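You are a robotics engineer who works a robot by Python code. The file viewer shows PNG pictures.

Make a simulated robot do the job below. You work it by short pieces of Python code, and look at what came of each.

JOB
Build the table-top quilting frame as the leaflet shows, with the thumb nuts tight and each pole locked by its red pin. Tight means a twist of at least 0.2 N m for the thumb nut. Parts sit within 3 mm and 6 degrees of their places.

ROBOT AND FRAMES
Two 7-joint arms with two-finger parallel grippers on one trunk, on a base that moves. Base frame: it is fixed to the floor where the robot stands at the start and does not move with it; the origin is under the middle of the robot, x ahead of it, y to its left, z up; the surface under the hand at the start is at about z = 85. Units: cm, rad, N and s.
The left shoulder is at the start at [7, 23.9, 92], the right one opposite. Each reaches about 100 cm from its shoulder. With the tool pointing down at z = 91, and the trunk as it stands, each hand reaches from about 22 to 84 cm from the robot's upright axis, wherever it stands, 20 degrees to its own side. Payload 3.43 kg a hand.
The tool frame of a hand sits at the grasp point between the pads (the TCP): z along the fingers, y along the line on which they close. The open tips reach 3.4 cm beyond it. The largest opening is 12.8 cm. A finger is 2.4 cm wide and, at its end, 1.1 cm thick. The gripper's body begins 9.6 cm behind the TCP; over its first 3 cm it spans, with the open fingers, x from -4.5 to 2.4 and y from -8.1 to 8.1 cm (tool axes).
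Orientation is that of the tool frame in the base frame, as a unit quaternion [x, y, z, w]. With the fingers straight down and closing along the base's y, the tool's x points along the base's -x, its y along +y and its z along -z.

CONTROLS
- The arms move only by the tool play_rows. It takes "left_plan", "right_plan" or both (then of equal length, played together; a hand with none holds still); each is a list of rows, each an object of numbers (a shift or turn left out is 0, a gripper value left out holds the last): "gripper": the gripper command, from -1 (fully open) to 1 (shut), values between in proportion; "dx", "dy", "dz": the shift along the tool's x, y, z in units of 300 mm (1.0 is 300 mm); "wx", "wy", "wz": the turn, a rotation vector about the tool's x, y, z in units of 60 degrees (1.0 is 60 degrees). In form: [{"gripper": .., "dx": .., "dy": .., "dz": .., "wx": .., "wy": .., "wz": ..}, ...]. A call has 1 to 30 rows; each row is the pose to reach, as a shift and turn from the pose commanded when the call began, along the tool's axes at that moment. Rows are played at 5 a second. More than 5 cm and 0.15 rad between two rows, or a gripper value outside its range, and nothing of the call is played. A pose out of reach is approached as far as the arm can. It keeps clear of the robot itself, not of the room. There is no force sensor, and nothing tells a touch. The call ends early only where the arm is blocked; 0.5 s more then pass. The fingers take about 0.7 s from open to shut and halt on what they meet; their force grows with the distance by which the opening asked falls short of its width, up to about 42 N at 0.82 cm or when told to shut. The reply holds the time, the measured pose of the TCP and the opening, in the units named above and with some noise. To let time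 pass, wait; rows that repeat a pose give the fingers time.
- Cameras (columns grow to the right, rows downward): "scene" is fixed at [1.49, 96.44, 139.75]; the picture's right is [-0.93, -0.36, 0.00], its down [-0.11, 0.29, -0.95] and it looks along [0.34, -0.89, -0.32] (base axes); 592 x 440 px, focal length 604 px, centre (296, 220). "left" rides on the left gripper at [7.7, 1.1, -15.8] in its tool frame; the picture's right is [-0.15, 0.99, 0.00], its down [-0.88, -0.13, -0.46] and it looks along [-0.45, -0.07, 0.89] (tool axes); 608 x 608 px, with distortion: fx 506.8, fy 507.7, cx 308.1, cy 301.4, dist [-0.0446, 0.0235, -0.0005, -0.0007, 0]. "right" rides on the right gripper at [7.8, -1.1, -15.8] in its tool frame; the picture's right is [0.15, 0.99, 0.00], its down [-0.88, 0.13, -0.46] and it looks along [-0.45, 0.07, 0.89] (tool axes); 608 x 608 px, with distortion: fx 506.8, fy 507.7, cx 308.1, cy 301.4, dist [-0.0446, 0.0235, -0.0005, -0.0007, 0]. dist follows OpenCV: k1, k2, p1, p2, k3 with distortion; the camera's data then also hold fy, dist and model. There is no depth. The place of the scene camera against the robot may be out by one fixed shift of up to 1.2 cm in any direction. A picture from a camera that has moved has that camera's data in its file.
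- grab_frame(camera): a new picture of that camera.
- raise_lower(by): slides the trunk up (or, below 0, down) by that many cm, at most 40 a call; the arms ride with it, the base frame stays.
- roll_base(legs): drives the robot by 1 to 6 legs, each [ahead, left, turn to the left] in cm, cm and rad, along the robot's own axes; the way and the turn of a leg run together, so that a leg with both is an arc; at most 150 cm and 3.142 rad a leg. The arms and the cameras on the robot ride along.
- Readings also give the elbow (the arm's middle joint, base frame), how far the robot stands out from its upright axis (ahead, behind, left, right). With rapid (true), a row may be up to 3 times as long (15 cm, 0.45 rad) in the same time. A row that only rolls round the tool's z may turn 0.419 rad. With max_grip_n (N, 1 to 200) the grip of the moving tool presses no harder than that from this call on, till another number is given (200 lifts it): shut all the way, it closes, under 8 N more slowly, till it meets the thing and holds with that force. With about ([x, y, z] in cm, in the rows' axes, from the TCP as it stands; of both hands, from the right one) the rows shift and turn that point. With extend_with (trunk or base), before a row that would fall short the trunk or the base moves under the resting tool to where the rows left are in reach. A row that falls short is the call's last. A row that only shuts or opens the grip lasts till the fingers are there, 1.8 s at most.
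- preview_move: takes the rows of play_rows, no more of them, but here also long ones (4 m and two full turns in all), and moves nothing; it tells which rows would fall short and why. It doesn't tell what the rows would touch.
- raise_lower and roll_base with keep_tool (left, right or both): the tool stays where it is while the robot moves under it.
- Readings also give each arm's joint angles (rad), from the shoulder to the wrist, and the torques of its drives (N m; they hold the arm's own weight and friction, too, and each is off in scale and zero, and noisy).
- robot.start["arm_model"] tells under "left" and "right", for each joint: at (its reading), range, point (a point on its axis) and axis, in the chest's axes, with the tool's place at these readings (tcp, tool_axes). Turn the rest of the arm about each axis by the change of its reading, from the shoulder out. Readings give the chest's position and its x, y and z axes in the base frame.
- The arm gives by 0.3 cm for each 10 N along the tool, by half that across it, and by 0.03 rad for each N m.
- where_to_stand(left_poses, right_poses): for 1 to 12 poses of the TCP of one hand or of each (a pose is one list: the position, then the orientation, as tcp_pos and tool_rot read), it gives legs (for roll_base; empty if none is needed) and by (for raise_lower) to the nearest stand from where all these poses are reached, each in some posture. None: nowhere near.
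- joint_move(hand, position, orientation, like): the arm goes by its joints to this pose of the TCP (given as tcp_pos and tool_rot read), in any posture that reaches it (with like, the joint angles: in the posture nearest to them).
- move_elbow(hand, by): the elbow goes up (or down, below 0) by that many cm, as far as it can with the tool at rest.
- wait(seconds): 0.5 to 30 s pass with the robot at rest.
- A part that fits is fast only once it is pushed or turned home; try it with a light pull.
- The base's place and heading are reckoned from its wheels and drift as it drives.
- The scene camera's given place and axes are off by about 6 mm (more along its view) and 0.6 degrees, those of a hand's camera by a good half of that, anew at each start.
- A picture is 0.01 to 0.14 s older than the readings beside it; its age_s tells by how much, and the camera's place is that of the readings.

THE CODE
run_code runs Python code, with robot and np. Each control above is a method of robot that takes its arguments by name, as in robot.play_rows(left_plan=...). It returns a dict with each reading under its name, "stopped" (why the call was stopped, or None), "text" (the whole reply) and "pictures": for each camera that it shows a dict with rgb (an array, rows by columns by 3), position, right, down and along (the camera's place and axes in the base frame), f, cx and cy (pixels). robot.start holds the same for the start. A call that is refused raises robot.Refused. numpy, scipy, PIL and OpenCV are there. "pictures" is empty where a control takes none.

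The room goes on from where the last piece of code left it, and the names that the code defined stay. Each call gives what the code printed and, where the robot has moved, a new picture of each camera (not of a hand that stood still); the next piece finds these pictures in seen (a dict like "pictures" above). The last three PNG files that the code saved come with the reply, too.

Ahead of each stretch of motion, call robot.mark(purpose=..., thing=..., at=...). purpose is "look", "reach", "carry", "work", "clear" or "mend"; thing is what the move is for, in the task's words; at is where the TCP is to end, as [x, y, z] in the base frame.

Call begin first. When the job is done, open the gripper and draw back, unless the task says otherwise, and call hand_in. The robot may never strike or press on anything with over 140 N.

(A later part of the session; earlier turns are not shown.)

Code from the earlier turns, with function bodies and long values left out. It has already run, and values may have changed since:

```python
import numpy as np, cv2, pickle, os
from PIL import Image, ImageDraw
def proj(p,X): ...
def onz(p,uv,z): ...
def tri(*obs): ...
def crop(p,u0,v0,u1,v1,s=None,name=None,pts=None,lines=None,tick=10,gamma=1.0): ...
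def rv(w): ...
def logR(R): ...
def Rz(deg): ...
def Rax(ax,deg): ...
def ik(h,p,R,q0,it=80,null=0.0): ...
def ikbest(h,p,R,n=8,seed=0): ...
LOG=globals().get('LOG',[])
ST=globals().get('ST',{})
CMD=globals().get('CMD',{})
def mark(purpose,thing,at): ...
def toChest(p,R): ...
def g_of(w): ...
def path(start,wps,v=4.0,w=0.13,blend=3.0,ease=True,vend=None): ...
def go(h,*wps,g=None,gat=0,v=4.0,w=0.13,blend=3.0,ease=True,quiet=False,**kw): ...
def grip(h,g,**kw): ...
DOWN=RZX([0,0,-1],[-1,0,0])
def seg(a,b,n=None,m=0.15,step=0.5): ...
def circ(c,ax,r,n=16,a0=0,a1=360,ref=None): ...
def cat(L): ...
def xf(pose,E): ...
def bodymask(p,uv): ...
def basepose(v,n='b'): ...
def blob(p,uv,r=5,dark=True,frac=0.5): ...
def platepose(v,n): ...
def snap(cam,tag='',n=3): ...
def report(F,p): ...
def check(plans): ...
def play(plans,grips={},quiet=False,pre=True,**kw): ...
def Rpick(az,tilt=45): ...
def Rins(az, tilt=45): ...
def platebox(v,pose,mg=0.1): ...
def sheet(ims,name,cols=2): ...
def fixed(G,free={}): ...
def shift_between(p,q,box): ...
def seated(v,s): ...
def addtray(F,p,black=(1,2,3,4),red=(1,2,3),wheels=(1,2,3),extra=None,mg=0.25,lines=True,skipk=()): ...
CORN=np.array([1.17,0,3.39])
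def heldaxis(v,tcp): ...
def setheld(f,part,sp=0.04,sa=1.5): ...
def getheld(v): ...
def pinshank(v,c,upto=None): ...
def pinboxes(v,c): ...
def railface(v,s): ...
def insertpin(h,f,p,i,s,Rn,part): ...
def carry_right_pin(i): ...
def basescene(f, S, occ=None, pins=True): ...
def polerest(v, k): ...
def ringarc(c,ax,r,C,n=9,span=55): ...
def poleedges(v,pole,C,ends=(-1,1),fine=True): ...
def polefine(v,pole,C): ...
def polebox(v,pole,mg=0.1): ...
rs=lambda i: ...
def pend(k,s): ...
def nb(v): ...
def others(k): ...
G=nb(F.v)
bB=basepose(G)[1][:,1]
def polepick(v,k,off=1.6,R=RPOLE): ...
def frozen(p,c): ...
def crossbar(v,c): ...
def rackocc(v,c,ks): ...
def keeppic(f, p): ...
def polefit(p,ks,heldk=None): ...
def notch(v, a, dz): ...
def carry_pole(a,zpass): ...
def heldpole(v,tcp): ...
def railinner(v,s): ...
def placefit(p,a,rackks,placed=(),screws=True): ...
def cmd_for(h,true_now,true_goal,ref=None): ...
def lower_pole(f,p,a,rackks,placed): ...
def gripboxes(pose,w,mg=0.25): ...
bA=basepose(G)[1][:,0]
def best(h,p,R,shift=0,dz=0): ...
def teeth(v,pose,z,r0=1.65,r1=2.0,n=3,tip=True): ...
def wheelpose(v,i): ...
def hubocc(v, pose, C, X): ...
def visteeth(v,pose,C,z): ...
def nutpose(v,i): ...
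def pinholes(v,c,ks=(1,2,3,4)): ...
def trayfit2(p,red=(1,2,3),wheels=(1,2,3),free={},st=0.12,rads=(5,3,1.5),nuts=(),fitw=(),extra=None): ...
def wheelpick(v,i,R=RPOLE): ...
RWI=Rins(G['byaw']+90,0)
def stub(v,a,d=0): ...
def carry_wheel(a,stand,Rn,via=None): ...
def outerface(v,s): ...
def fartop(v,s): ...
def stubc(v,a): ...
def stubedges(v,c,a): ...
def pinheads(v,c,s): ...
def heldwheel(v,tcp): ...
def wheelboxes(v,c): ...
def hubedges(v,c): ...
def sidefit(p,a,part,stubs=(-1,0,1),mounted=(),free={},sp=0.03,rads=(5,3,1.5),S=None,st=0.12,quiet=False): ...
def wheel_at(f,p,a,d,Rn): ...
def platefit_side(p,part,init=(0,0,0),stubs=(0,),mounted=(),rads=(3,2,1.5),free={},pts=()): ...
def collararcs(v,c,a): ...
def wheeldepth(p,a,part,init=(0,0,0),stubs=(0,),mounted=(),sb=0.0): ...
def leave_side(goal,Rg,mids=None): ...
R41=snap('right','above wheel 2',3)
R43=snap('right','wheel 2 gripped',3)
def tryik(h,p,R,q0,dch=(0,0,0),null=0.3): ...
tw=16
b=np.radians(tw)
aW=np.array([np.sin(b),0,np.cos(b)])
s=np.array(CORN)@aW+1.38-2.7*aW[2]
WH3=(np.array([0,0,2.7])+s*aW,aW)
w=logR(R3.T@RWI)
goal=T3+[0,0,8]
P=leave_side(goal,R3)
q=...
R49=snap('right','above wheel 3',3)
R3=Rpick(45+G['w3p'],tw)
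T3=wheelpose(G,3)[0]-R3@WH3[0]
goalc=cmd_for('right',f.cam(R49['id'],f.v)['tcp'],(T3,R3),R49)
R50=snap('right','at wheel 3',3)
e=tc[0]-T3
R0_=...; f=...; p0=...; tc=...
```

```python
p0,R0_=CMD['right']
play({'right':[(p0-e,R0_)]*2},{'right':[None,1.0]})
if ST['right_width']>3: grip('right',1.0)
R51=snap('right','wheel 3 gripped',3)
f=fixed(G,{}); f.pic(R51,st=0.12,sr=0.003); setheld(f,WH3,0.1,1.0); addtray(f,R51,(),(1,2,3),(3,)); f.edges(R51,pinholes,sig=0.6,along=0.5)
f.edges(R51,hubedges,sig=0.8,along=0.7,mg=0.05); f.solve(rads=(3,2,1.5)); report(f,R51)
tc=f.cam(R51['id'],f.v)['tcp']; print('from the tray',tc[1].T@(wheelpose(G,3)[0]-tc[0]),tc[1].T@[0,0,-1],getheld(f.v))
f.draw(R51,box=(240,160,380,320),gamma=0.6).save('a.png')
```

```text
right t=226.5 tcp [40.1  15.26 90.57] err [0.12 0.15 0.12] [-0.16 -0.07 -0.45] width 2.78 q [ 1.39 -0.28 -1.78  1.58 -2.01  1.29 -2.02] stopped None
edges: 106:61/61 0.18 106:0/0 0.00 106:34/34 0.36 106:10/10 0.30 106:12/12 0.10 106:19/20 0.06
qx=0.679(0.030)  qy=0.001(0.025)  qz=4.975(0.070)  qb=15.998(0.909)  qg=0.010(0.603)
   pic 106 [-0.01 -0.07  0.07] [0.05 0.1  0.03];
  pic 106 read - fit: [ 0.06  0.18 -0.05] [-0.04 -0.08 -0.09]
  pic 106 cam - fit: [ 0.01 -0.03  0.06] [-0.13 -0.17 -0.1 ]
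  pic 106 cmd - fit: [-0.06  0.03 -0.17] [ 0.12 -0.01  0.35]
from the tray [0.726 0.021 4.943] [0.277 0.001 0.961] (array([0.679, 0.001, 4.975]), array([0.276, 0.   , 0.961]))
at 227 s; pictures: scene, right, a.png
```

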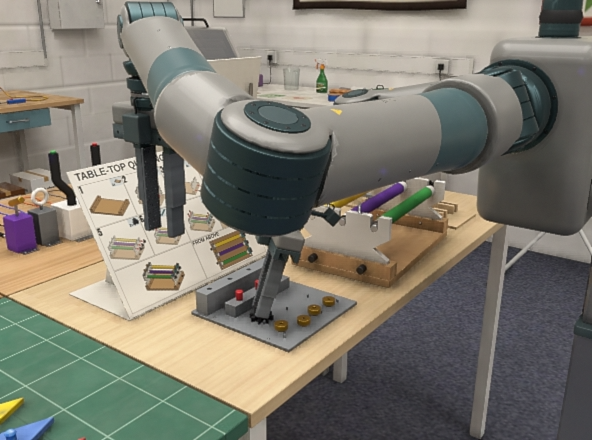

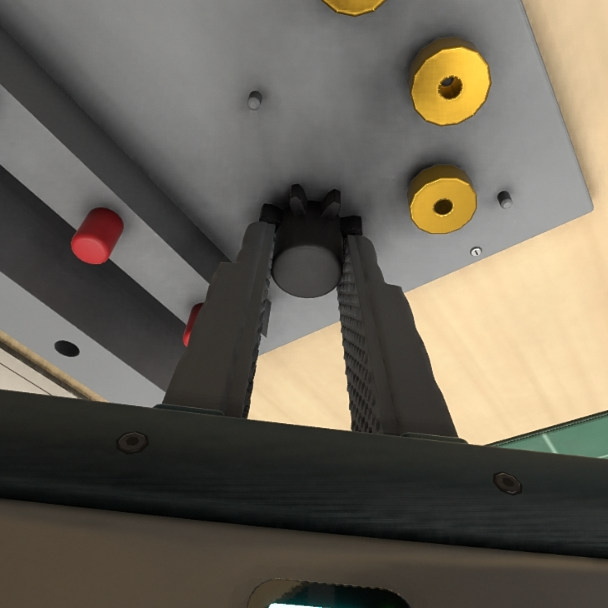

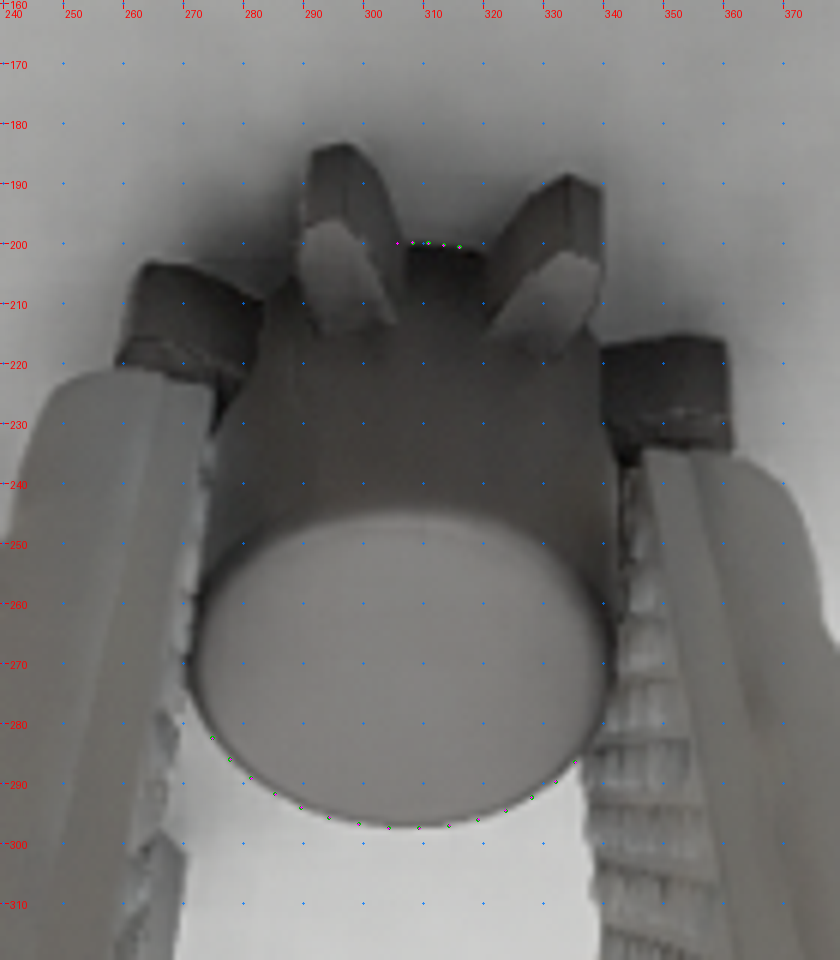

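```python
WH=(np.array([0.695,0.005,4.965]),aW); RW3=Rins(G['byaw']+90,tw)
carry_wheel(1,1.2,RW3)
R52=snap('right','wheel before yellow stub',3); S29=snap('scene','',3)
fw=sidefit(R52,1,WH,stubs=(),mounted=(-1,0),rads=(3,2,1.5),free={'Cr':0.5}); fw.draw(R52,box=(0,0,560,440)).save('a.png')
f=wheeldepth(R52,1,WH,(0.0,0.1,-0.12),stubs=(),mounted=(-1,0))
```

```text
lowest over the frame 103.75627381437225 rows 32
right t=234.7 tcp [ 50.84 -54.91  98.06] err [-0.42 -0.07 -0.04] [ 0.1  -0.19 -0.28] width 2.78 q [ 0.99  1.14 -1.32  1.17 -0.39  1.53 -1.93] stopped None
edges: 107:19/20 0.10 107:35/35 0.17 107:0/0 0.00 107:21/23 0.26 107:32/36 0.94
Cr=0.634(0.457)  qx=0.694(0.015)  qy=0.001(0.024)  qz=4.972(0.026)  qb=15.964(0.290)  qg=0.024(0.602)
   pic 107 [ 0.06 -0.12 -0.08] [0.16 0.07 0.12];
  pic 107 read - fit: [-0.2   0.11  0.07] [-0.18 -0.11 -0.23]
  pic 107 cam - fit: [-0.24  0.07  0.05] [-0.07 -0.06 -0.06]
  pic 107 cmd - fit: [0.22 0.18 0.11] [-0.28  0.07  0.06]
wheel face against the stub end [-0.247 -1.341 -0.064] axis [0.001 1.    0.004]
edges: 107:19/20 0.10 107:35/35 0.10 107:20/20 0.10 107:12/12 0.14
Cr=1.366(0.453)  S2b=-0.045(0.027)  qx=0.694(0.015)  qy=0.001(0.024)  qz=4.972(0.026)  qb=15.964(0.290)  qg=0.024(0.602)
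   pic 107 [ 0.02 -0.35  0.07] [-0.06 -0.05  0.06];
wheel face in the plate frame [ 7.172 -3.945 -2.427] on the stub [-0.3   -1.521  0.061]
at 235 s; pictures: scene, right, a.png
```

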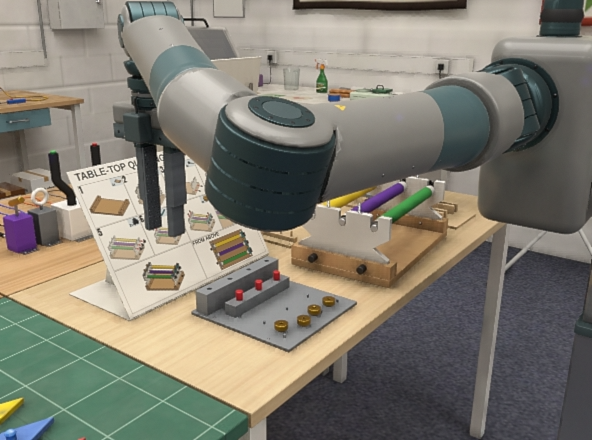

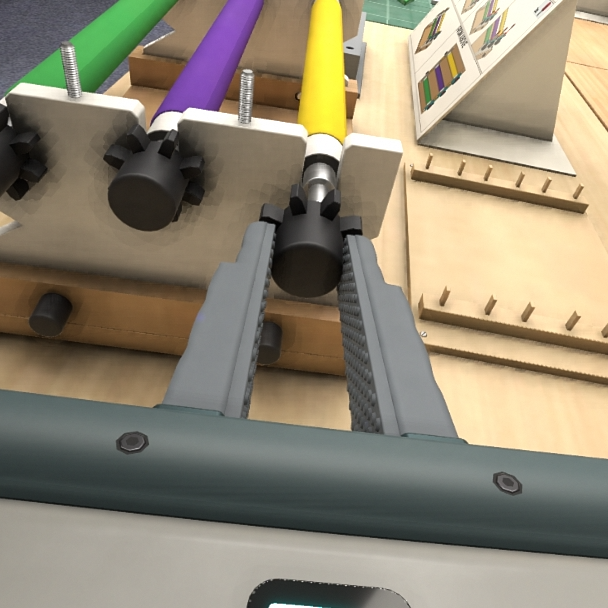

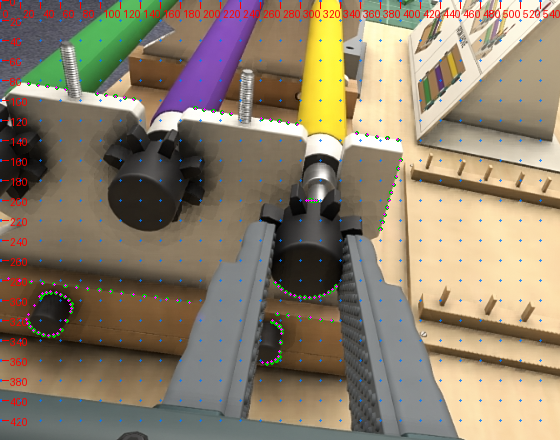

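```python
A=wheel_at(fw,R52,1,0.5,RW3); B=wheel_at(fw,R52,1,-0.9,RW3); off=bA*0.05
mark('work','wheel',wheel_at(fw,R52,1,-2.0,RW3)[0])
go('right',(A[0]+off,A[1]),(B[0]+off,B[1]),v=0.5,blend=0.2,ease=False)
R53=snap('right','wheel on yellow stub',3); S30=snap('scene','',3)
f=wheeldepth(R53,1,WH,(0.0,-0.1,-0.05),stubs=(),mounted=(-1,0),sb=-0.05)
fw2=sidefit(R53,1,WH,stubs=(),mounted=(-1,0),rads=(3,2,1.5),free={'Cr':0.5})
for b in [(290,240,420,290),(330,205,390,235),(400,178,442,196)]: print(b,shift_between(S29,S30,b)[0].round(2))
crop(R53,260,130,370,240,s=8).save('a.png')
```

```text
right t=236.1 tcp [ 50.89 -52.62  98.03] err [-0.49 -0.04 -0.15] [ 0.38 -0.26 -0.33] width 2.78 q [ 0.98  1.14 -1.31  1.24 -0.4   1.47 -1.9 ] stopped None
edges: 109:19/20 0.09 109:31/31 0.08 109:18/18 0.10 109:12/12 0.29
Cr=1.114(0.469)  S2b=0.101(0.024)  qx=0.690(0.015)  qy=0.002(0.024)  qz=4.968(0.026)  qb=15.982(0.290)  qg=0.013(0.602)
   pic 109 [ 0.07 -0.39  0.16] [-0.06 -0.07  0.07];
wheel face in the plate frame [ 7.533 -1.726 -2.336] on the stub [0.061 0.539 0.212]
edges: 109:19/20 0.09 109:31/31 0.19 109:0/0 0.00 109:21/23 0.28 109:29/32 0.91
Cr=0.565(0.475)  qx=0.690(0.015)  qy=0.002(0.024)  qz=4.968(0.026)  qb=15.982(0.290)  qg=0.013(0.602)
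   pic 109 [ 0.11 -0.11 -0.02] [0.23 0.09 0.17];
  pic 109 read - fit: [-0.33  0.12 -0.08] [-0.23 -0.16 -0.31]
  pic 109 cam - fit: [-0.13  0.02  0.1 ] [-0.07 -0.06 -0.06]
  pic 109 cmd - fit: [0.16 0.16 0.07] [-0.61  0.1   0.02]
wheel face against the stub end [0.111 0.92  0.056] axis [-0.     1.     0.005]
(290, 240, 420, 290) [-0.07  0.04]
(330, 205, 390, 235) [-0.03  0.1 ]
(400, 178, 442, 196) [ 0.05 -0.  ]
at 236 s; pictures: scene, right, a.png
```

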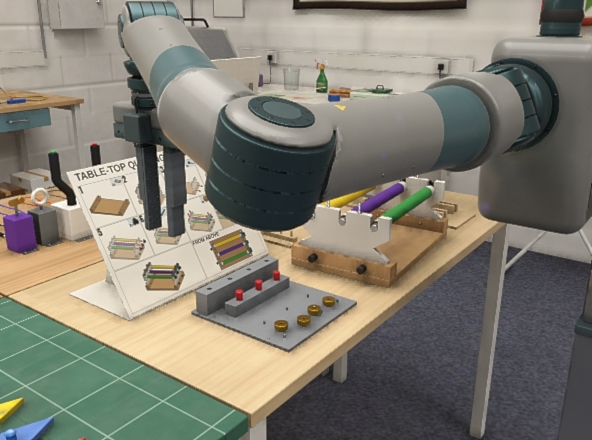

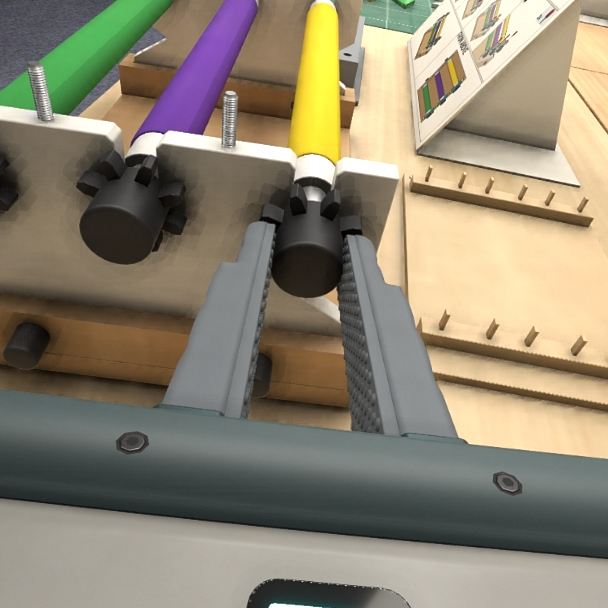

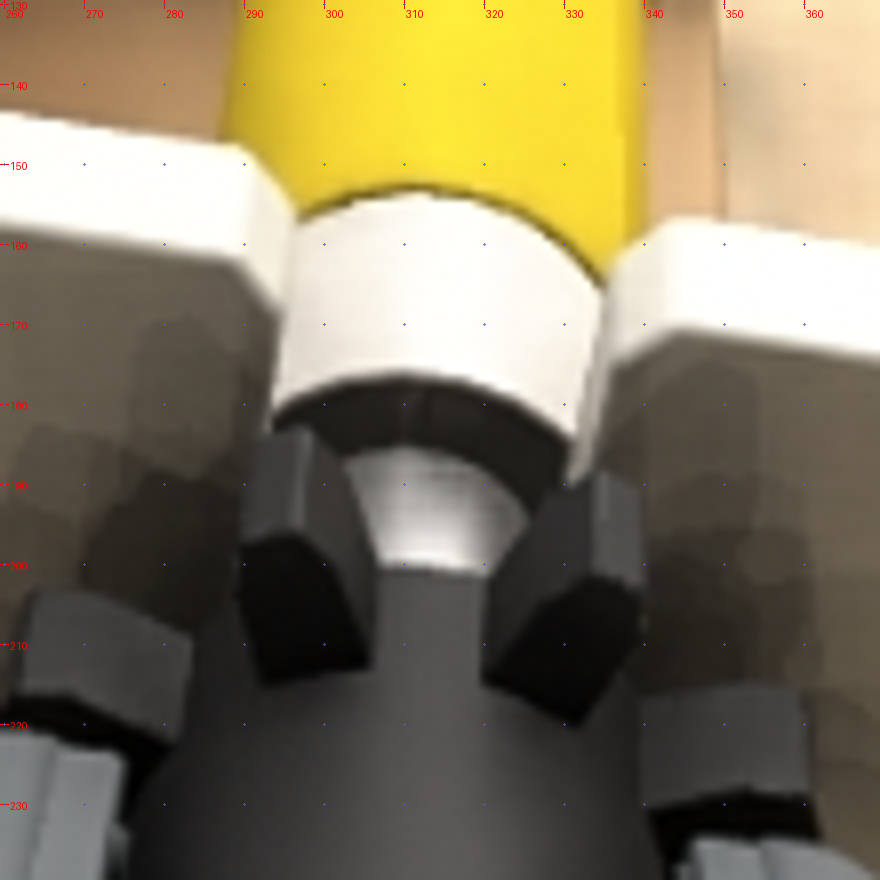

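```python
p0,R0_=CMD['right']; T=p0+bB*1.15-bA*0.05+[0,0,-0.04]
go('right',(T,R0_),v=0.4,ease=False)
R54=snap('right','wheel 3 pushed',3); S31=snap('scene','',3)
def cmpfit(p):
    f=fixed(G,{'S2b':0.3,'Cr':1.5}); f.pic(p,st=0.1,sr=0.003); setheld(f,WH,0.03,0.3)
    return f
f=wheeldepth(R54,1,WH,(0.05,-0.4,-0.05),stubs=(),mounted=(-1,0),sb=0.0)
for b in [(290,240,420,290),(330,205,390,235),(400,178,442,196)]: print(b,shift_between(S30,S31,b)[0].round(2))
crop(R54,260,130,370,240,s=8,gamma=0.7).save('a.png')
```

```text
right t=236.9 tcp [ 51.08 -51.61  98.18] err [-0.16 -0.18  0.04] [ 0.37 -0.23 -0.11] width 2.78 q [ 0.98  1.13 -1.31  1.26 -0.4   1.44 -1.89] stopped None
edges: 111:20/20 0.11 111:31/31 0.08 111:18/18 0.11 111:12/12 0.21
Cr=0.000(0.460)  S2b=0.061(0.023)  qx=0.690(0.015)  qy=0.002(0.024)  qz=4.967(0.026)  qb=15.985(0.290)  qg=-0.004(0.602)
   pic 111 [ 0.03 -0.74  0.15] [-0.04 -0.1   0.09];
wheel face in the plate frame [ 7.509 -1.005 -2.344] on the stub [0.037 1.254 0.238]
(290, 240, 420, 290) [-0.02 -0.01]
(330, 205, 390, 235) [-0.42  0.12]
(400, 178, 442, 196) [-0.16  0.03]
at 237 s; pictures: scene, right, a.png
```

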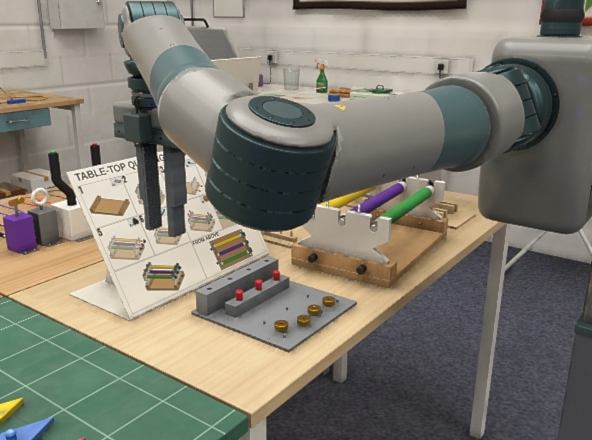

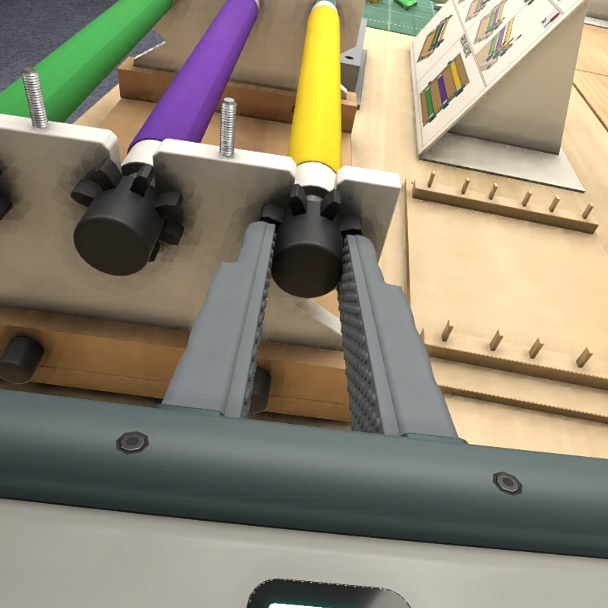

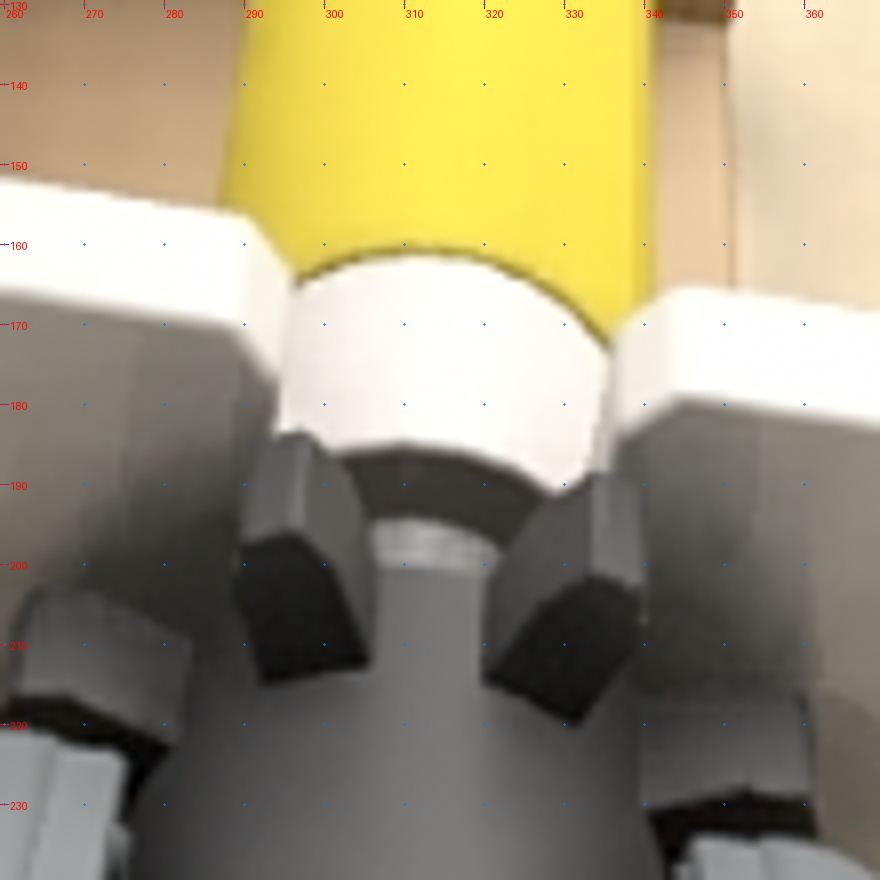

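```python
def wheeldepth2(p,a,part,init,mounted=(),sb=0.0):
    n='S%d'%(a+1); f=fixed(G,{n+'b':0.3,'Cr':1.5}); f.v[n+'b']=sb; f.pic(p,st=0.5,sr=0.003); setheld(f,part,0.03,0.3); k=p['id']
    for i in range(3): f.v[f'p{k}_t{i}']=init[i]
    mb=lambda v,c:[((stubc(v,k),basepose(v)[1]),[-2.5,-1.7,-2.5],[2.5,1.7,2.5]) for k in mounted]
    occ=lambda v,c:wheelboxes(v,c)+mb(v,c)
    f.edges(p,hubedges,sig=0.8,along=0.7,mg=0.05)
    f.edges(p,lambda v,c:outerface(v,-1),occ,sig=0.6,thr=4); f.edges(p,lambda v,c:fartop(v,-1),occ,sig=0.6,thr=4)
    f.edges(p,lambda v,c:collararcs(v,c,a),sig=0.5,along=0.5)
    f.extra.append(lambda v:(heldaxis(v,f.cam(p['id'],v)['tcp'])[0]-stubc(v,a))[2]/0.005)
    f.solve(rads=(3,2,1.5))
    o,ax=heldaxis(f.v,f.cam(p['id'],f.v)['tcp']); P,Rb=seated(f.v,-1)
    print('wheel face in the plate frame',Rb.T@(o-P),'on the stub',basepose(f.v)[1].T@(o-stubc(f.v,a))); return f
f=wheeldepth2(R54,1,WH,(0.05,-0.4,-0.05),mounted=(-1,0))
f=wheeldepth2(R53,1,WH,(0.05,-0.1,-0.05),mounted=(-1,0))
```

```text
edges: 111:20/20 0.12 111:29/29 0.10 111:17/17 0.10 111:12/12 0.55
Cr=-0.477(0.435)  S2b=0.066(0.024)  qx=0.686(0.014)  qy=0.002(0.024)  qz=4.973(0.026)  qb=15.971(0.290)  qg=-0.010(0.602)
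   pic 111 [ 0.1  -0.31 -0.09] [ 0.02 -0.09  0.09];
wheel face in the plate frame [ 7.618 -0.55  -2.586] on the stub [0.146 1.683 0.   ]
edges: 109:19/20 0.08 109:30/30 0.06 109:18/18 0.10 109:12/12 0.38
Cr=0.831(0.436)  S2b=0.113(0.025)  qx=0.686(0.015)  qy=0.002(0.024)  qz=4.973(0.026)  qb=15.970(0.290)  qg=0.009(0.602)
   pic 109 [ 0.14  0.01 -0.05] [-0.01 -0.07  0.07];
wheel face in the plate frame [ 7.629 -1.317 -2.562] on the stub [0.157 0.927 0.   ]
at 237 s; pictures: none, as the robot has not moved
```

```python
p0,R0_=CMD['right']; T=p0-bB*0.7
go('right',(T,R0_),v=0.4,ease=False)
R55=snap('right','wheel 3 pulled',3)
sheet([crop(p,265,140,355,230,s=6) for p in (R54,R55)],'a.png',2)
for p in LOG:
    if p['cam']!='scene':
        uv=proj(p,np.array([[66,-60.3,88.8],[66,-67.3,88.8]]))
        ok=((uv>0)&(uv<608)).all(1)&~bodymask(p,uv)
        if ok.any(): print(p['id'],p['tag'],uv.round(0).tolist(),round(np.linalg.norm(p['position']-[66,-64,88.8])))
```

```text
right t=237.6 tcp [ 51.02 -51.89  98.22] err [-0.28  0.24  0.08] [ 0.49 -0.18  0.13] width 2.78 q [ 0.98  1.13 -1.3   1.25 -0.4   1.46 -1.89] stopped None
1 over plates [[296.0, 388.0], [235.0, 380.0]] 58
24 above right plate [[111.0, 386.0], [31.0, 371.0]] 50
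26 before pin 2 [[424.0, 351.0], [420.0, 358.0]] 100
27 at pin 2 [[439.0, 387.0], [434.0, 393.0]] 91
28 pin 2 gripped [[439.0, 387.0], [434.0, 393.0]] 91
35 at pin 1 [[445.0, 384.0], [438.0, 390.0]] 85
36 pin 1 gripped [[445.0, 384.0], [439.0, 391.0]] 85
at 238 s; pictures: scene, a.png
```

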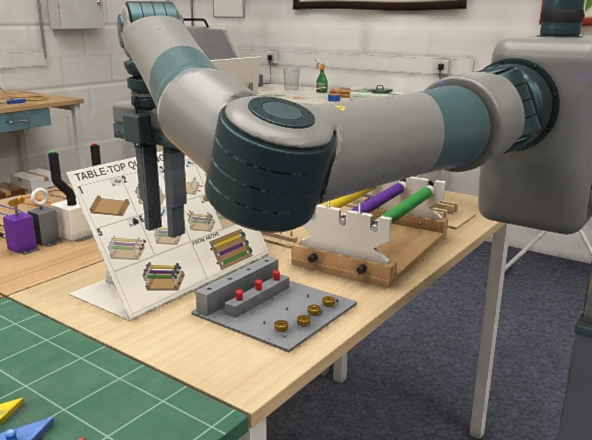

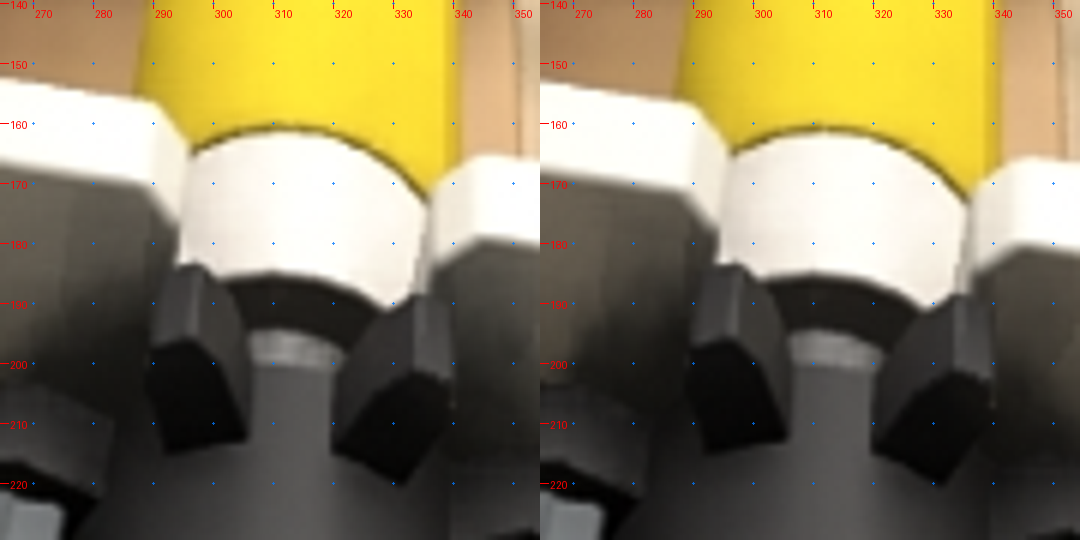

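```python
ims=[crop(LOG[1],190,290,370,450,s=5),crop(LOG[24],0,290,180,450,s=5)]
sheet(ims,'a.png',2)
for p in LOG:
    if p['cam']!='scene':
        X=np.array([[u,v,88.8] for u in(56,60,66,72,77) for v in(-60.3,-67.5)]); uv=proj(p,X)
        ok=((uv>0)&(uv<608)).all(1)&~bodymask(p,uv)
        if ok.any(): print(p['id'],p['tag'],ok.sum(),round(np.linalg.norm(p['position']-[66,-64,88.8])))
print([(p['id'],p['cam'],p['tag']) for p in LOG[:12]])
S=[p for p in LOG if p['cam']=='scene']
print(proj(S[0],np.array([[56,-60.3,88.8],[77,-60.3,88.8],[56,-67.5,88.8],[77,-67.5,88.8]])))
```

```text
1 over plates 6 58
4 above plate 4 51
7 beside left slot 2 46
18 over right slot 1 43
20 in right slot 1 42
24 above right plate 6 50
26 before pin 2 10 100
27 at pin 2 10 91
28 pin 2 gripped 10 91
35 at pin 1 10 85
36 pin 1 gripped 10 85
45 pin before far right hole 2 23
[(0, 'scene', 'start'), (1, 'right', 'over plates'), (2, 'left', 'start'), (3, 'left', 'leaflet'), (4, 'right', 'above plate'), (5, 'right', 'at plate'), (6, 'right', 'plate gripped'), (7, 'right', 'beside left slot'), (8, 'left', 'before pins'), (9, 'right', 'beside left slot'), (10, 'scene', 'plate beside slot'), (11, 'right', 'over left slot')]
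[[381.494 196.866]
 [322.324 185.305]
 [392.71  191.536]
 [334.549 180.616]]
at 238 s; pictures: a.png
```

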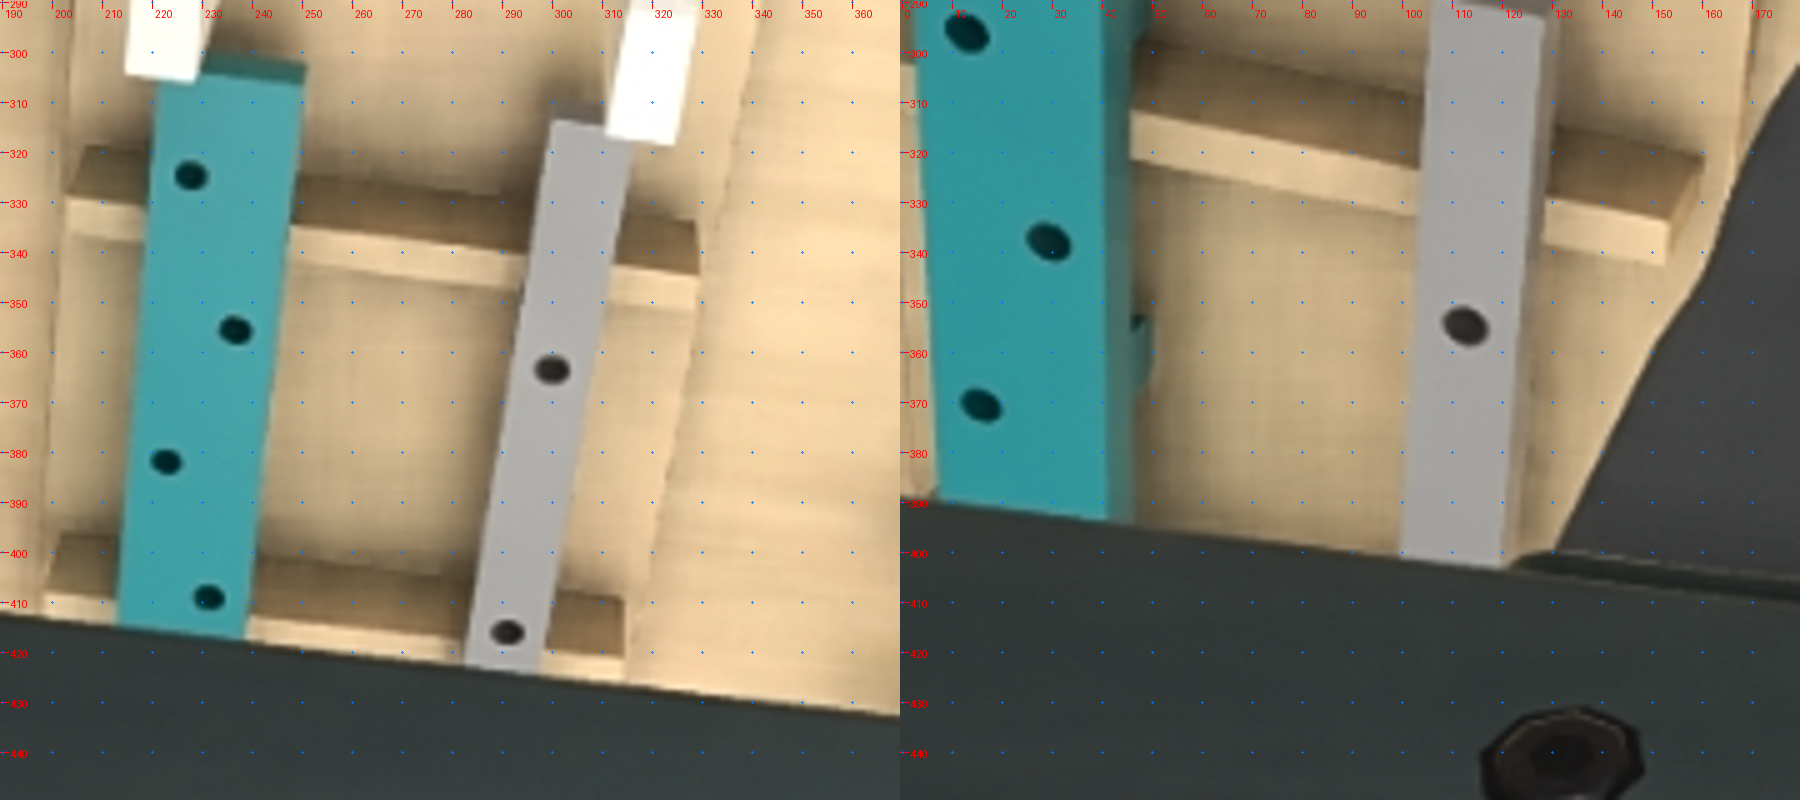

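```python
X=np.array([[u,v,88.8] for u in(56,77) for v in(-60.3,-67.5)])
ims=[crop(LOG[0],310,168,410,215,s=9),crop(LOG[3],0,0,608,608,s=1,tick=0)]
for k in(26,45):
    uv=proj(LOG[k],X); print(k,uv.round(0).tolist())
ims.append(crop(LOG[26],380,325,480,385,s=9))
ims.append(crop(LOG[45],0,0,608,608,s=1,tick=0))
sheet(ims,'a.png',2)
qn=np.array(ST['right_joint angles'])
for name,R in [('DOWN',DOWN),('flip',Rz(180)@DOWN)]:
    for v in(-60.3,-67.9):
        for z in(91.3,101):
            out=ikbest('right',*toChest([66.3,v,z],R),n=6); print(name,v,z,[(round(m,2),q.round(2)) for m,q in out[:1]])
for s in(1,-1):
    P,R=seated(G,s); out=ikbest('right',*toChest(P+[0,0,3.5],R@DOWN),n=6); print(s,P,[(round(m,2),q.round(2)) for m,q in out[:1]])
```

```text
26 [[371.0, 358.0], [370.0, 365.0], [484.0, 343.0], [476.0, 351.0]]
45 [[455.0, 411.0], [444.0, 652.0], [1033.0, 532.0], [1263.0, 867.0]]
DOWN -60.3 91.3 [(np.float64(0.49), array([ 1.22,  0.82, -1.26,  1.12,  1.34, -1.51,  0.27]))]
DOWN -60.3 101 [(np.float64(0.39), array([ 1.42,  0.86, -1.36,  1.18,  1.45, -1.62,  0.31]))]
DOWN -67.9 91.3 [(np.float64(0.48), array([ 1.2 ,  0.83, -1.17,  0.93,  1.3 , -1.52,  0.06]))]
DOWN -67.9 101 [(np.float64(0.42), array([1.62, 0.02, 1.77, 1.  , 1.42, 1.43, 2.13]))]
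flip -60.3 91.3 [(np.float64(0.63), array([ 1.39,  0.83, -1.6 ,  1.12, -1.61,  1.37,  0.29]))]
flip -60.3 101 [(np.float64(0.5), array([ 1.56,  0.86, -1.63,  1.18, -1.55,  1.5 ,  0.31]))]
flip -67.9 91.3 [(np.float64(0.63), array([ 1.38,  0.85, -1.57,  0.93, -1.58,  1.38,  0.08]))]
flip -67.9 101 [(np.float64(0.52), array([ 1.57,  0.89, -1.67,  1.  , -1.51,  1.49,  0.11]))]
1 [ 40.411 -12.577  99.959] [(np.float64(0.42), array([ 1.73,  0.27, -1.75,  2.09, -1.5 ,  1.37, -1.42]))]
-1 [ 43.158 -46.991  99.959] [(np.float64(0.31), array([ 1.52,  1.14, -1.51,  2.2 , -1.58,  1.59, -2.17]))]
at 238 s; pictures: a.png
```

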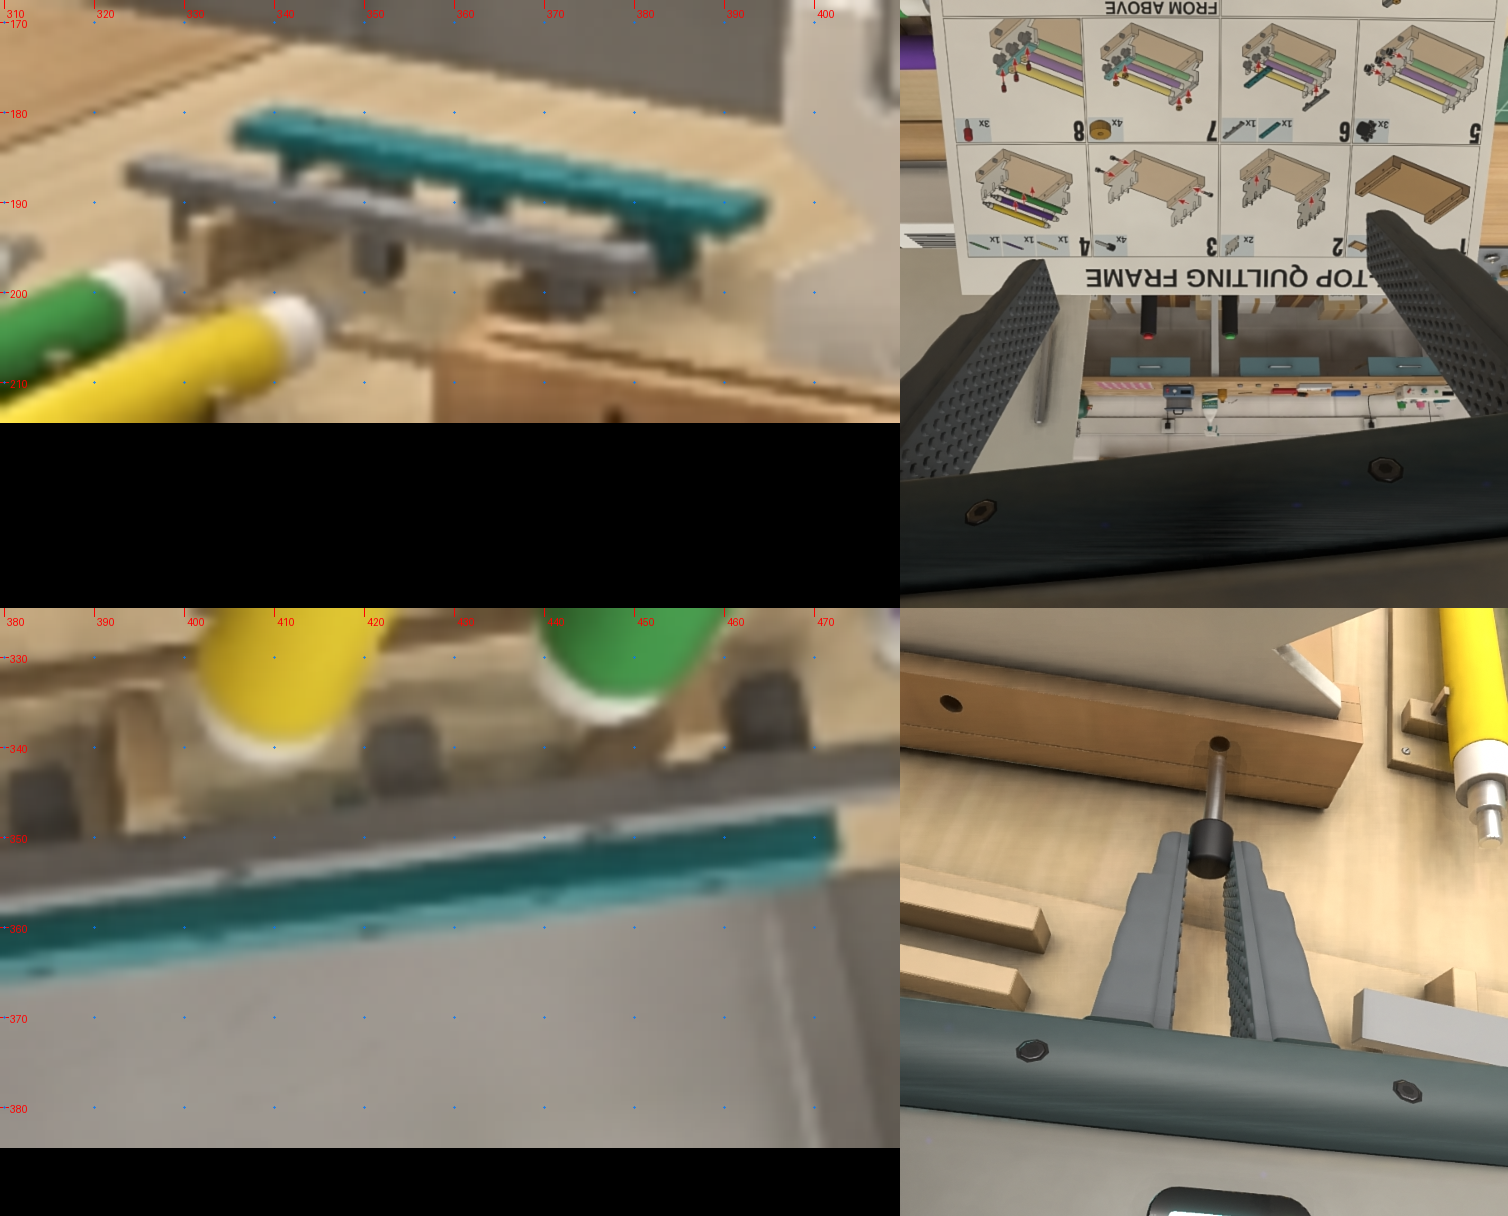

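```python
FLIP=Rz(180)@DOWN
p0,R0_=CMD['right']; b=p0+bB*0.2-bB*5.0; goal=np.array([66.3,-60.3,100.0]); w=logR(R0_.T@FLIP)
P=path((p0+bB*0.2,R0_),[(b,R0_),(b+[3,-1.5,3.5],R0_@rv(w*0.2)),([63,-60.3,102.5],R0_@rv(w*0.75)),(goal,FLIP)],v=4.0,w=0.13,blend=2.0)
print(len(P),check({'right':P}))
q=np.array(ST['right_joint angles'])
for a in P[::3]:
    q,e,m=ik('right',*toChest(a[0],a[1]),q,it=40,null=0.1); print(a[0].round(1),a[1][:,2].round(2),q.round(2),round(e,2))
mark('clear','wheel',b)
play({'right':[(p0+bB*0.2,R0_)]*3},{'right':[g_of(4.4),None,None]})
mark('reach','grey cap',[66.3,-60.3,91])
play({'right':P})
R56=snap('right','above grey cap',4)
Image.fromarray(R56['rgb']).resize((1216,1216),Image.BICUBIC).save('a.png')
```

```text
18 every row is in reach
[ 51.4 -53.9  98.1] [-0.08  0.96 -0.28] [ 0.89  1.1  -1.13  1.17 -0.49  1.55 -1.85] 0.0
[ 54.  -58.1 100.9] [ 0.07  0.9  -0.43] [ 0.95  1.18 -1.09  1.21 -0.61  1.44 -1.54] 0.0
[ 56.9 -58.9 101.9] [ 0.2   0.76 -0.62] [ 1.04  1.23 -1.12  1.35 -0.84  1.25 -1.08] 0.0
[ 59.8 -59.6 102.2] [ 0.24  0.55 -0.8 ] [ 1.18  1.2  -1.19  1.42 -1.15  1.22 -0.58] 0.0
[ 62.7 -60.2 102.5] [ 0.2   0.32 -0.93] [ 1.35  1.11 -1.31  1.4  -1.41  1.33 -0.13] 0.0
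[ 65.2 -60.3 100.8] [ 0.07  0.09 -0.99] [ 1.47  0.95 -1.49  1.28 -1.56  1.46  0.2 ] 0.0
right t=238.4 tcp [ 51.23 -51.84  98.03] err [-0.04  0.09 -0.11] [ 0.17  0.28 -0.41] width 4.38 q [ 0.98  1.14 -1.31  1.26 -0.4   1.44 -1.88] stopped None
right t=242.5 tcp [ 65.91 -60.4   99.93] err [-0.39 -0.1  -0.07] [ 0.03 -0.23 -0.37] width 4.38 q [ 1.59  0.88 -1.7   1.22 -1.52  1.46  0.34] stopped None
at 243 s; pictures: scene, right, a.png
```

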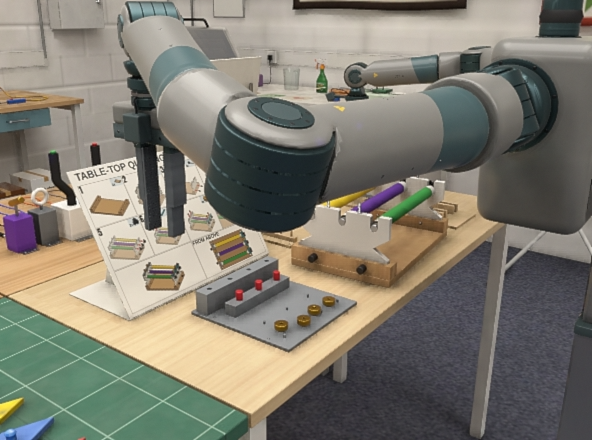

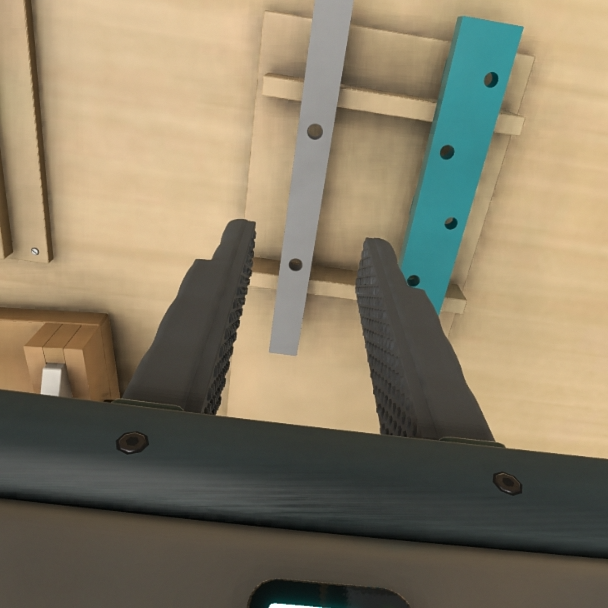

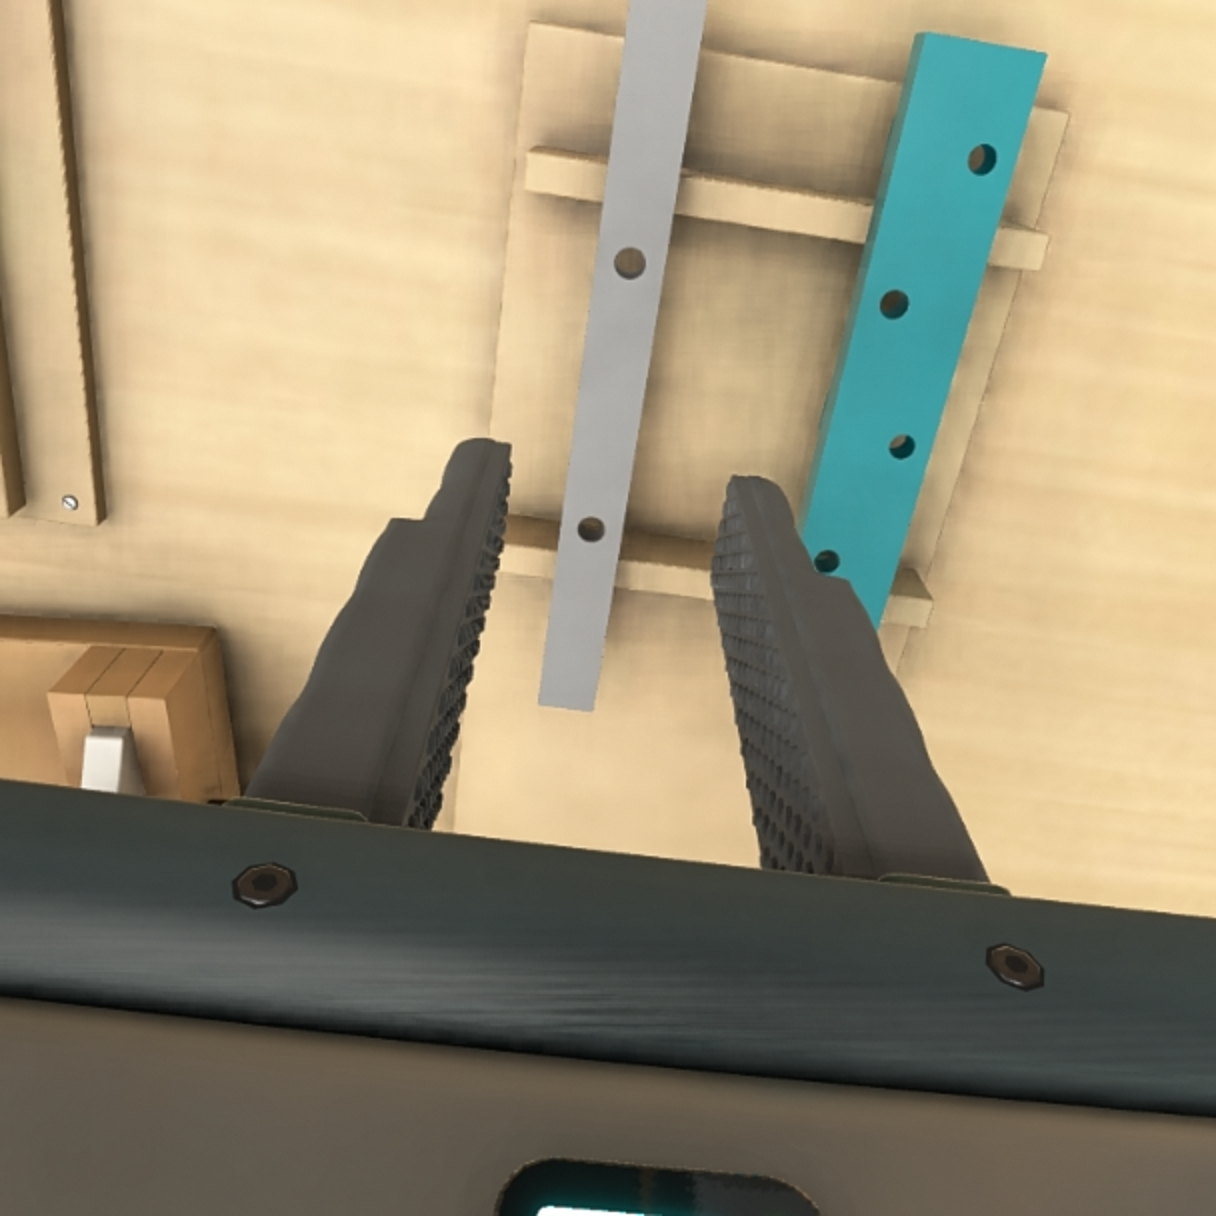

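```python
src='''
def cappose(v,k): return np.array([v[f'c{k}u'],v[f'c{k}v'],v[f'c{k}z']]),Rz(v[f'c{k}yaw'])@Rax([1,0,0],v.get(f'c{k}roll',0))@Rax([0,1,0],v.get(f'c{k}pitch',0))
def capholes(v,k):
    H=[([i*v['Ds'],0,0],v['cr']) for i in(-1,1)]
    if k==2: H+=[([i*v['Dn'],-v['co'],0],v['cr2']) for i in(-1,0,1)]
    return H
def capedges(v,k,pose,C):
    l=v[f'c{k}L']/2; a=v[f'c{k}a']; b=-v[f'c{k}b']; t=v[f'c{k}t']; c=(C-pose[0])@pose[1]
    E=[seg([-l,a,0],[l,a,0],30,0.3),seg([-l,b,0],[l,b,0],30,0.3),seg([l,b,0],[l,a,0],6,0.25),seg([-l,b,0],[-l,a,0],6,0.25)]
    return xf(pose,cat(E))
def capside(v,k,pose,s):
    l=v[f'c{k}L']/2; y=v[f'c{k}a'] if s>0 else -v[f'c{k}b']; t=v[f'c{k}t']
    return xf(pose,seg([-l,y,-t],[l,y,-t],30,0.3))
def caprings(v,k,pose): return xf(pose,cat([circ(c,[0,0,1],r,12) for c,r in capholes(v,k)]))
def capbox(v,k,pose,mg=0.1): return (pose,[-v[f'c{k}L']/2-mg,-v[f'c{k}b']-mg,-v[f'c{k}t']-mg],[v[f'c{k}L']/2+mg,v[f'c{k}a']+mg,mg])
'''
open('lib15.py','w').write(src); exec(src)
hp=[((315,131.5),(291,416),None),((295.5,264.5),(300,363.5),(112.5,355))]
for a,b,c in hp: print('grey',tri(*[(p,uv) for p,uv in((R56,a),(LOG[1],b),(LOG[24],c)) if uv]))
hp=[((447,152),(231,409),None),((413,280.5),(236.5,355.5),(29,338)),((450.7,223.5),(222.7,382),(16,370.5))]
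for a,b,c in hp: print('teal',tri(*[(p,uv) for p,uv in((R56,a),(LOG[1],b),(LOG[24],c)) if uv]))
print(onz(R56,[(315,131.5),(295.5,264.5),(269.5,352.5),(296.5,355.5),(447,152),(413,280.5),(491,80),(450.7,223.5),(459,16),(523,26.5)],88.8))
```

```text
grey (array([ 69.89 , -60.269,  89.15 ]), array([1.4, 0.6]))
grey (array([ 62.395, -60.242,  89.124]), array([1.2, 0.6, 0.3]))
teal (array([ 69.872, -67.291,  89.106]), array([1.7, 0.8]))
teal (array([ 62.359, -67.248,  89.107]), array([1.5, 0.7, 0.3]))
teal (array([ 66.1  , -68.501,  89.107]), array([1.3, 0.9, 0.5]))
[[ 69.829 -60.21   88.8  ]
 [ 62.252 -60.182  88.8  ]
 [ 55.954 -59.326  88.8  ]
 [ 55.974 -61.07   88.8  ]
 [ 69.81  -67.291  88.8  ]
 [ 62.226 -67.247  88.8  ]
 [ 73.578 -68.563  88.8  ]
 [ 65.993 -68.535  88.8  ]
 [ 76.078 -66.214  88.8  ]
 [ 76.111 -69.388  88.8  ]]
at 243 s; pictures: none, as the robot has not moved
```

```python
G.update(c1u=66.14,c1v=-60.25,c1z=89.1,c1yaw=-0.2,c1L=20.0,c1a=0.87,c1b=0.87,c1t=0.8,c2u=66.12,c2v=-67.27,c2z=89.1,c2yaw=-0.25,c2L=20.0,c2a=1.05,c2b=2.08,c2t=1.0,cr=0.38,cr2=0.36,co=1.25)
fr={k:0.15 for k in['c1u','c1v','c1z','c1L','c1a','c1b','c2u','c2v','c2z','c2L','c2a','c2b','co']}; fr.update(c1yaw=1,c2yaw=1,cr=0.05,cr2=0.05,c1t=0.3,c2t=0.3)
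f=fixed(G,fr)
for p in (R56,LOG[1],LOG[24]):
    f.pic(p,st=0.12,sr=0.003)
    occ=(lambda v,c:[platebox(v,platepose(v,n),0.4) for n in 'AB']) if p is LOG[1] else None
    for k in(1,2):
        f.edges(p,lambda v,c,k=k:capedges(v,k,cappose(v,k),c['position']),occ,sig=0.6,thr=4)
        f.edges(p,lambda v,c,k=k:caprings(v,k,cappose(v,k)),occ,sig=0.5,along=0.5)
f.edges(R56,lambda v,c:capside(v,2,cappose(v,2),1),sig=0.6)
for k in(1,2): f.edges(LOG[24],lambda v,c,k=k:capside(v,k,cappose(v,k),1),sig=0.6)
f.solve(rads=(4,2,1.5)); report(f,R56); fc=f
sheet([f.draw(R56,box=(250,0,540,370),sc=3),f.draw(LOG[24],box=(0,240,180,420),sc=5)],'a.png',2)
```

```text
edges: 114:64/64 0.09 114:24/24 0.24 114:47/47 0.09 114:36/36 0.11 1:42/42 0.10 1:19/19 0.05 1:44/44 0.12 1:43/43 0.15 24:38/38 0.11 24:12/12 0.06 24:32/32 0.08 24:36/36 0.10 114:18/18 0.10 24:16/16 0.09 24:18/18 0.07
c1u=66.150(0.063)  c1v=-60.246(0.065)  c1z=89.076(0.070)  c1yaw=-0.198(0.106)  c1L=19.979(0.038)  c1a=0.893(0.009)  c1b=0.904(0.009)  c1t=0.018(0.055)  c2u=66.122(0.064)  c2v=-67.252(0.066)  c2z=89.089(0.073)  c2yaw=-0.227(0.109)  c2L=20.001(0.026)  c2a=0.906(0.011)  c2b=2.097(0.011)  c2t=0.987(0.027)  cr=0.381(0.004)  cr2=0.350(0.004)  co=1.247(0.011)
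   pic 114 [ 0.02 -0.08 -0.01] [-0.01  0.   -0.03];   pic 1 [-0.    0.03 -0.01] [0.02 0.06 0.07];   pic 24 [-0.02  0.04  0.05] [-0.04  0.    0.01];
  pic 114 read - fit: [-0.16  0.02 -0.05] [-0.05  0.02 -0.07]
  pic 114 cam - fit: [-0.14  0.11  0.1 ] [ 0.13 -0.14  0.05]
  pic 114 cmd - fit: [0.23 0.12 0.02] [-0.08  0.25  0.3 ]
at 243 s; pictures: a.png
```

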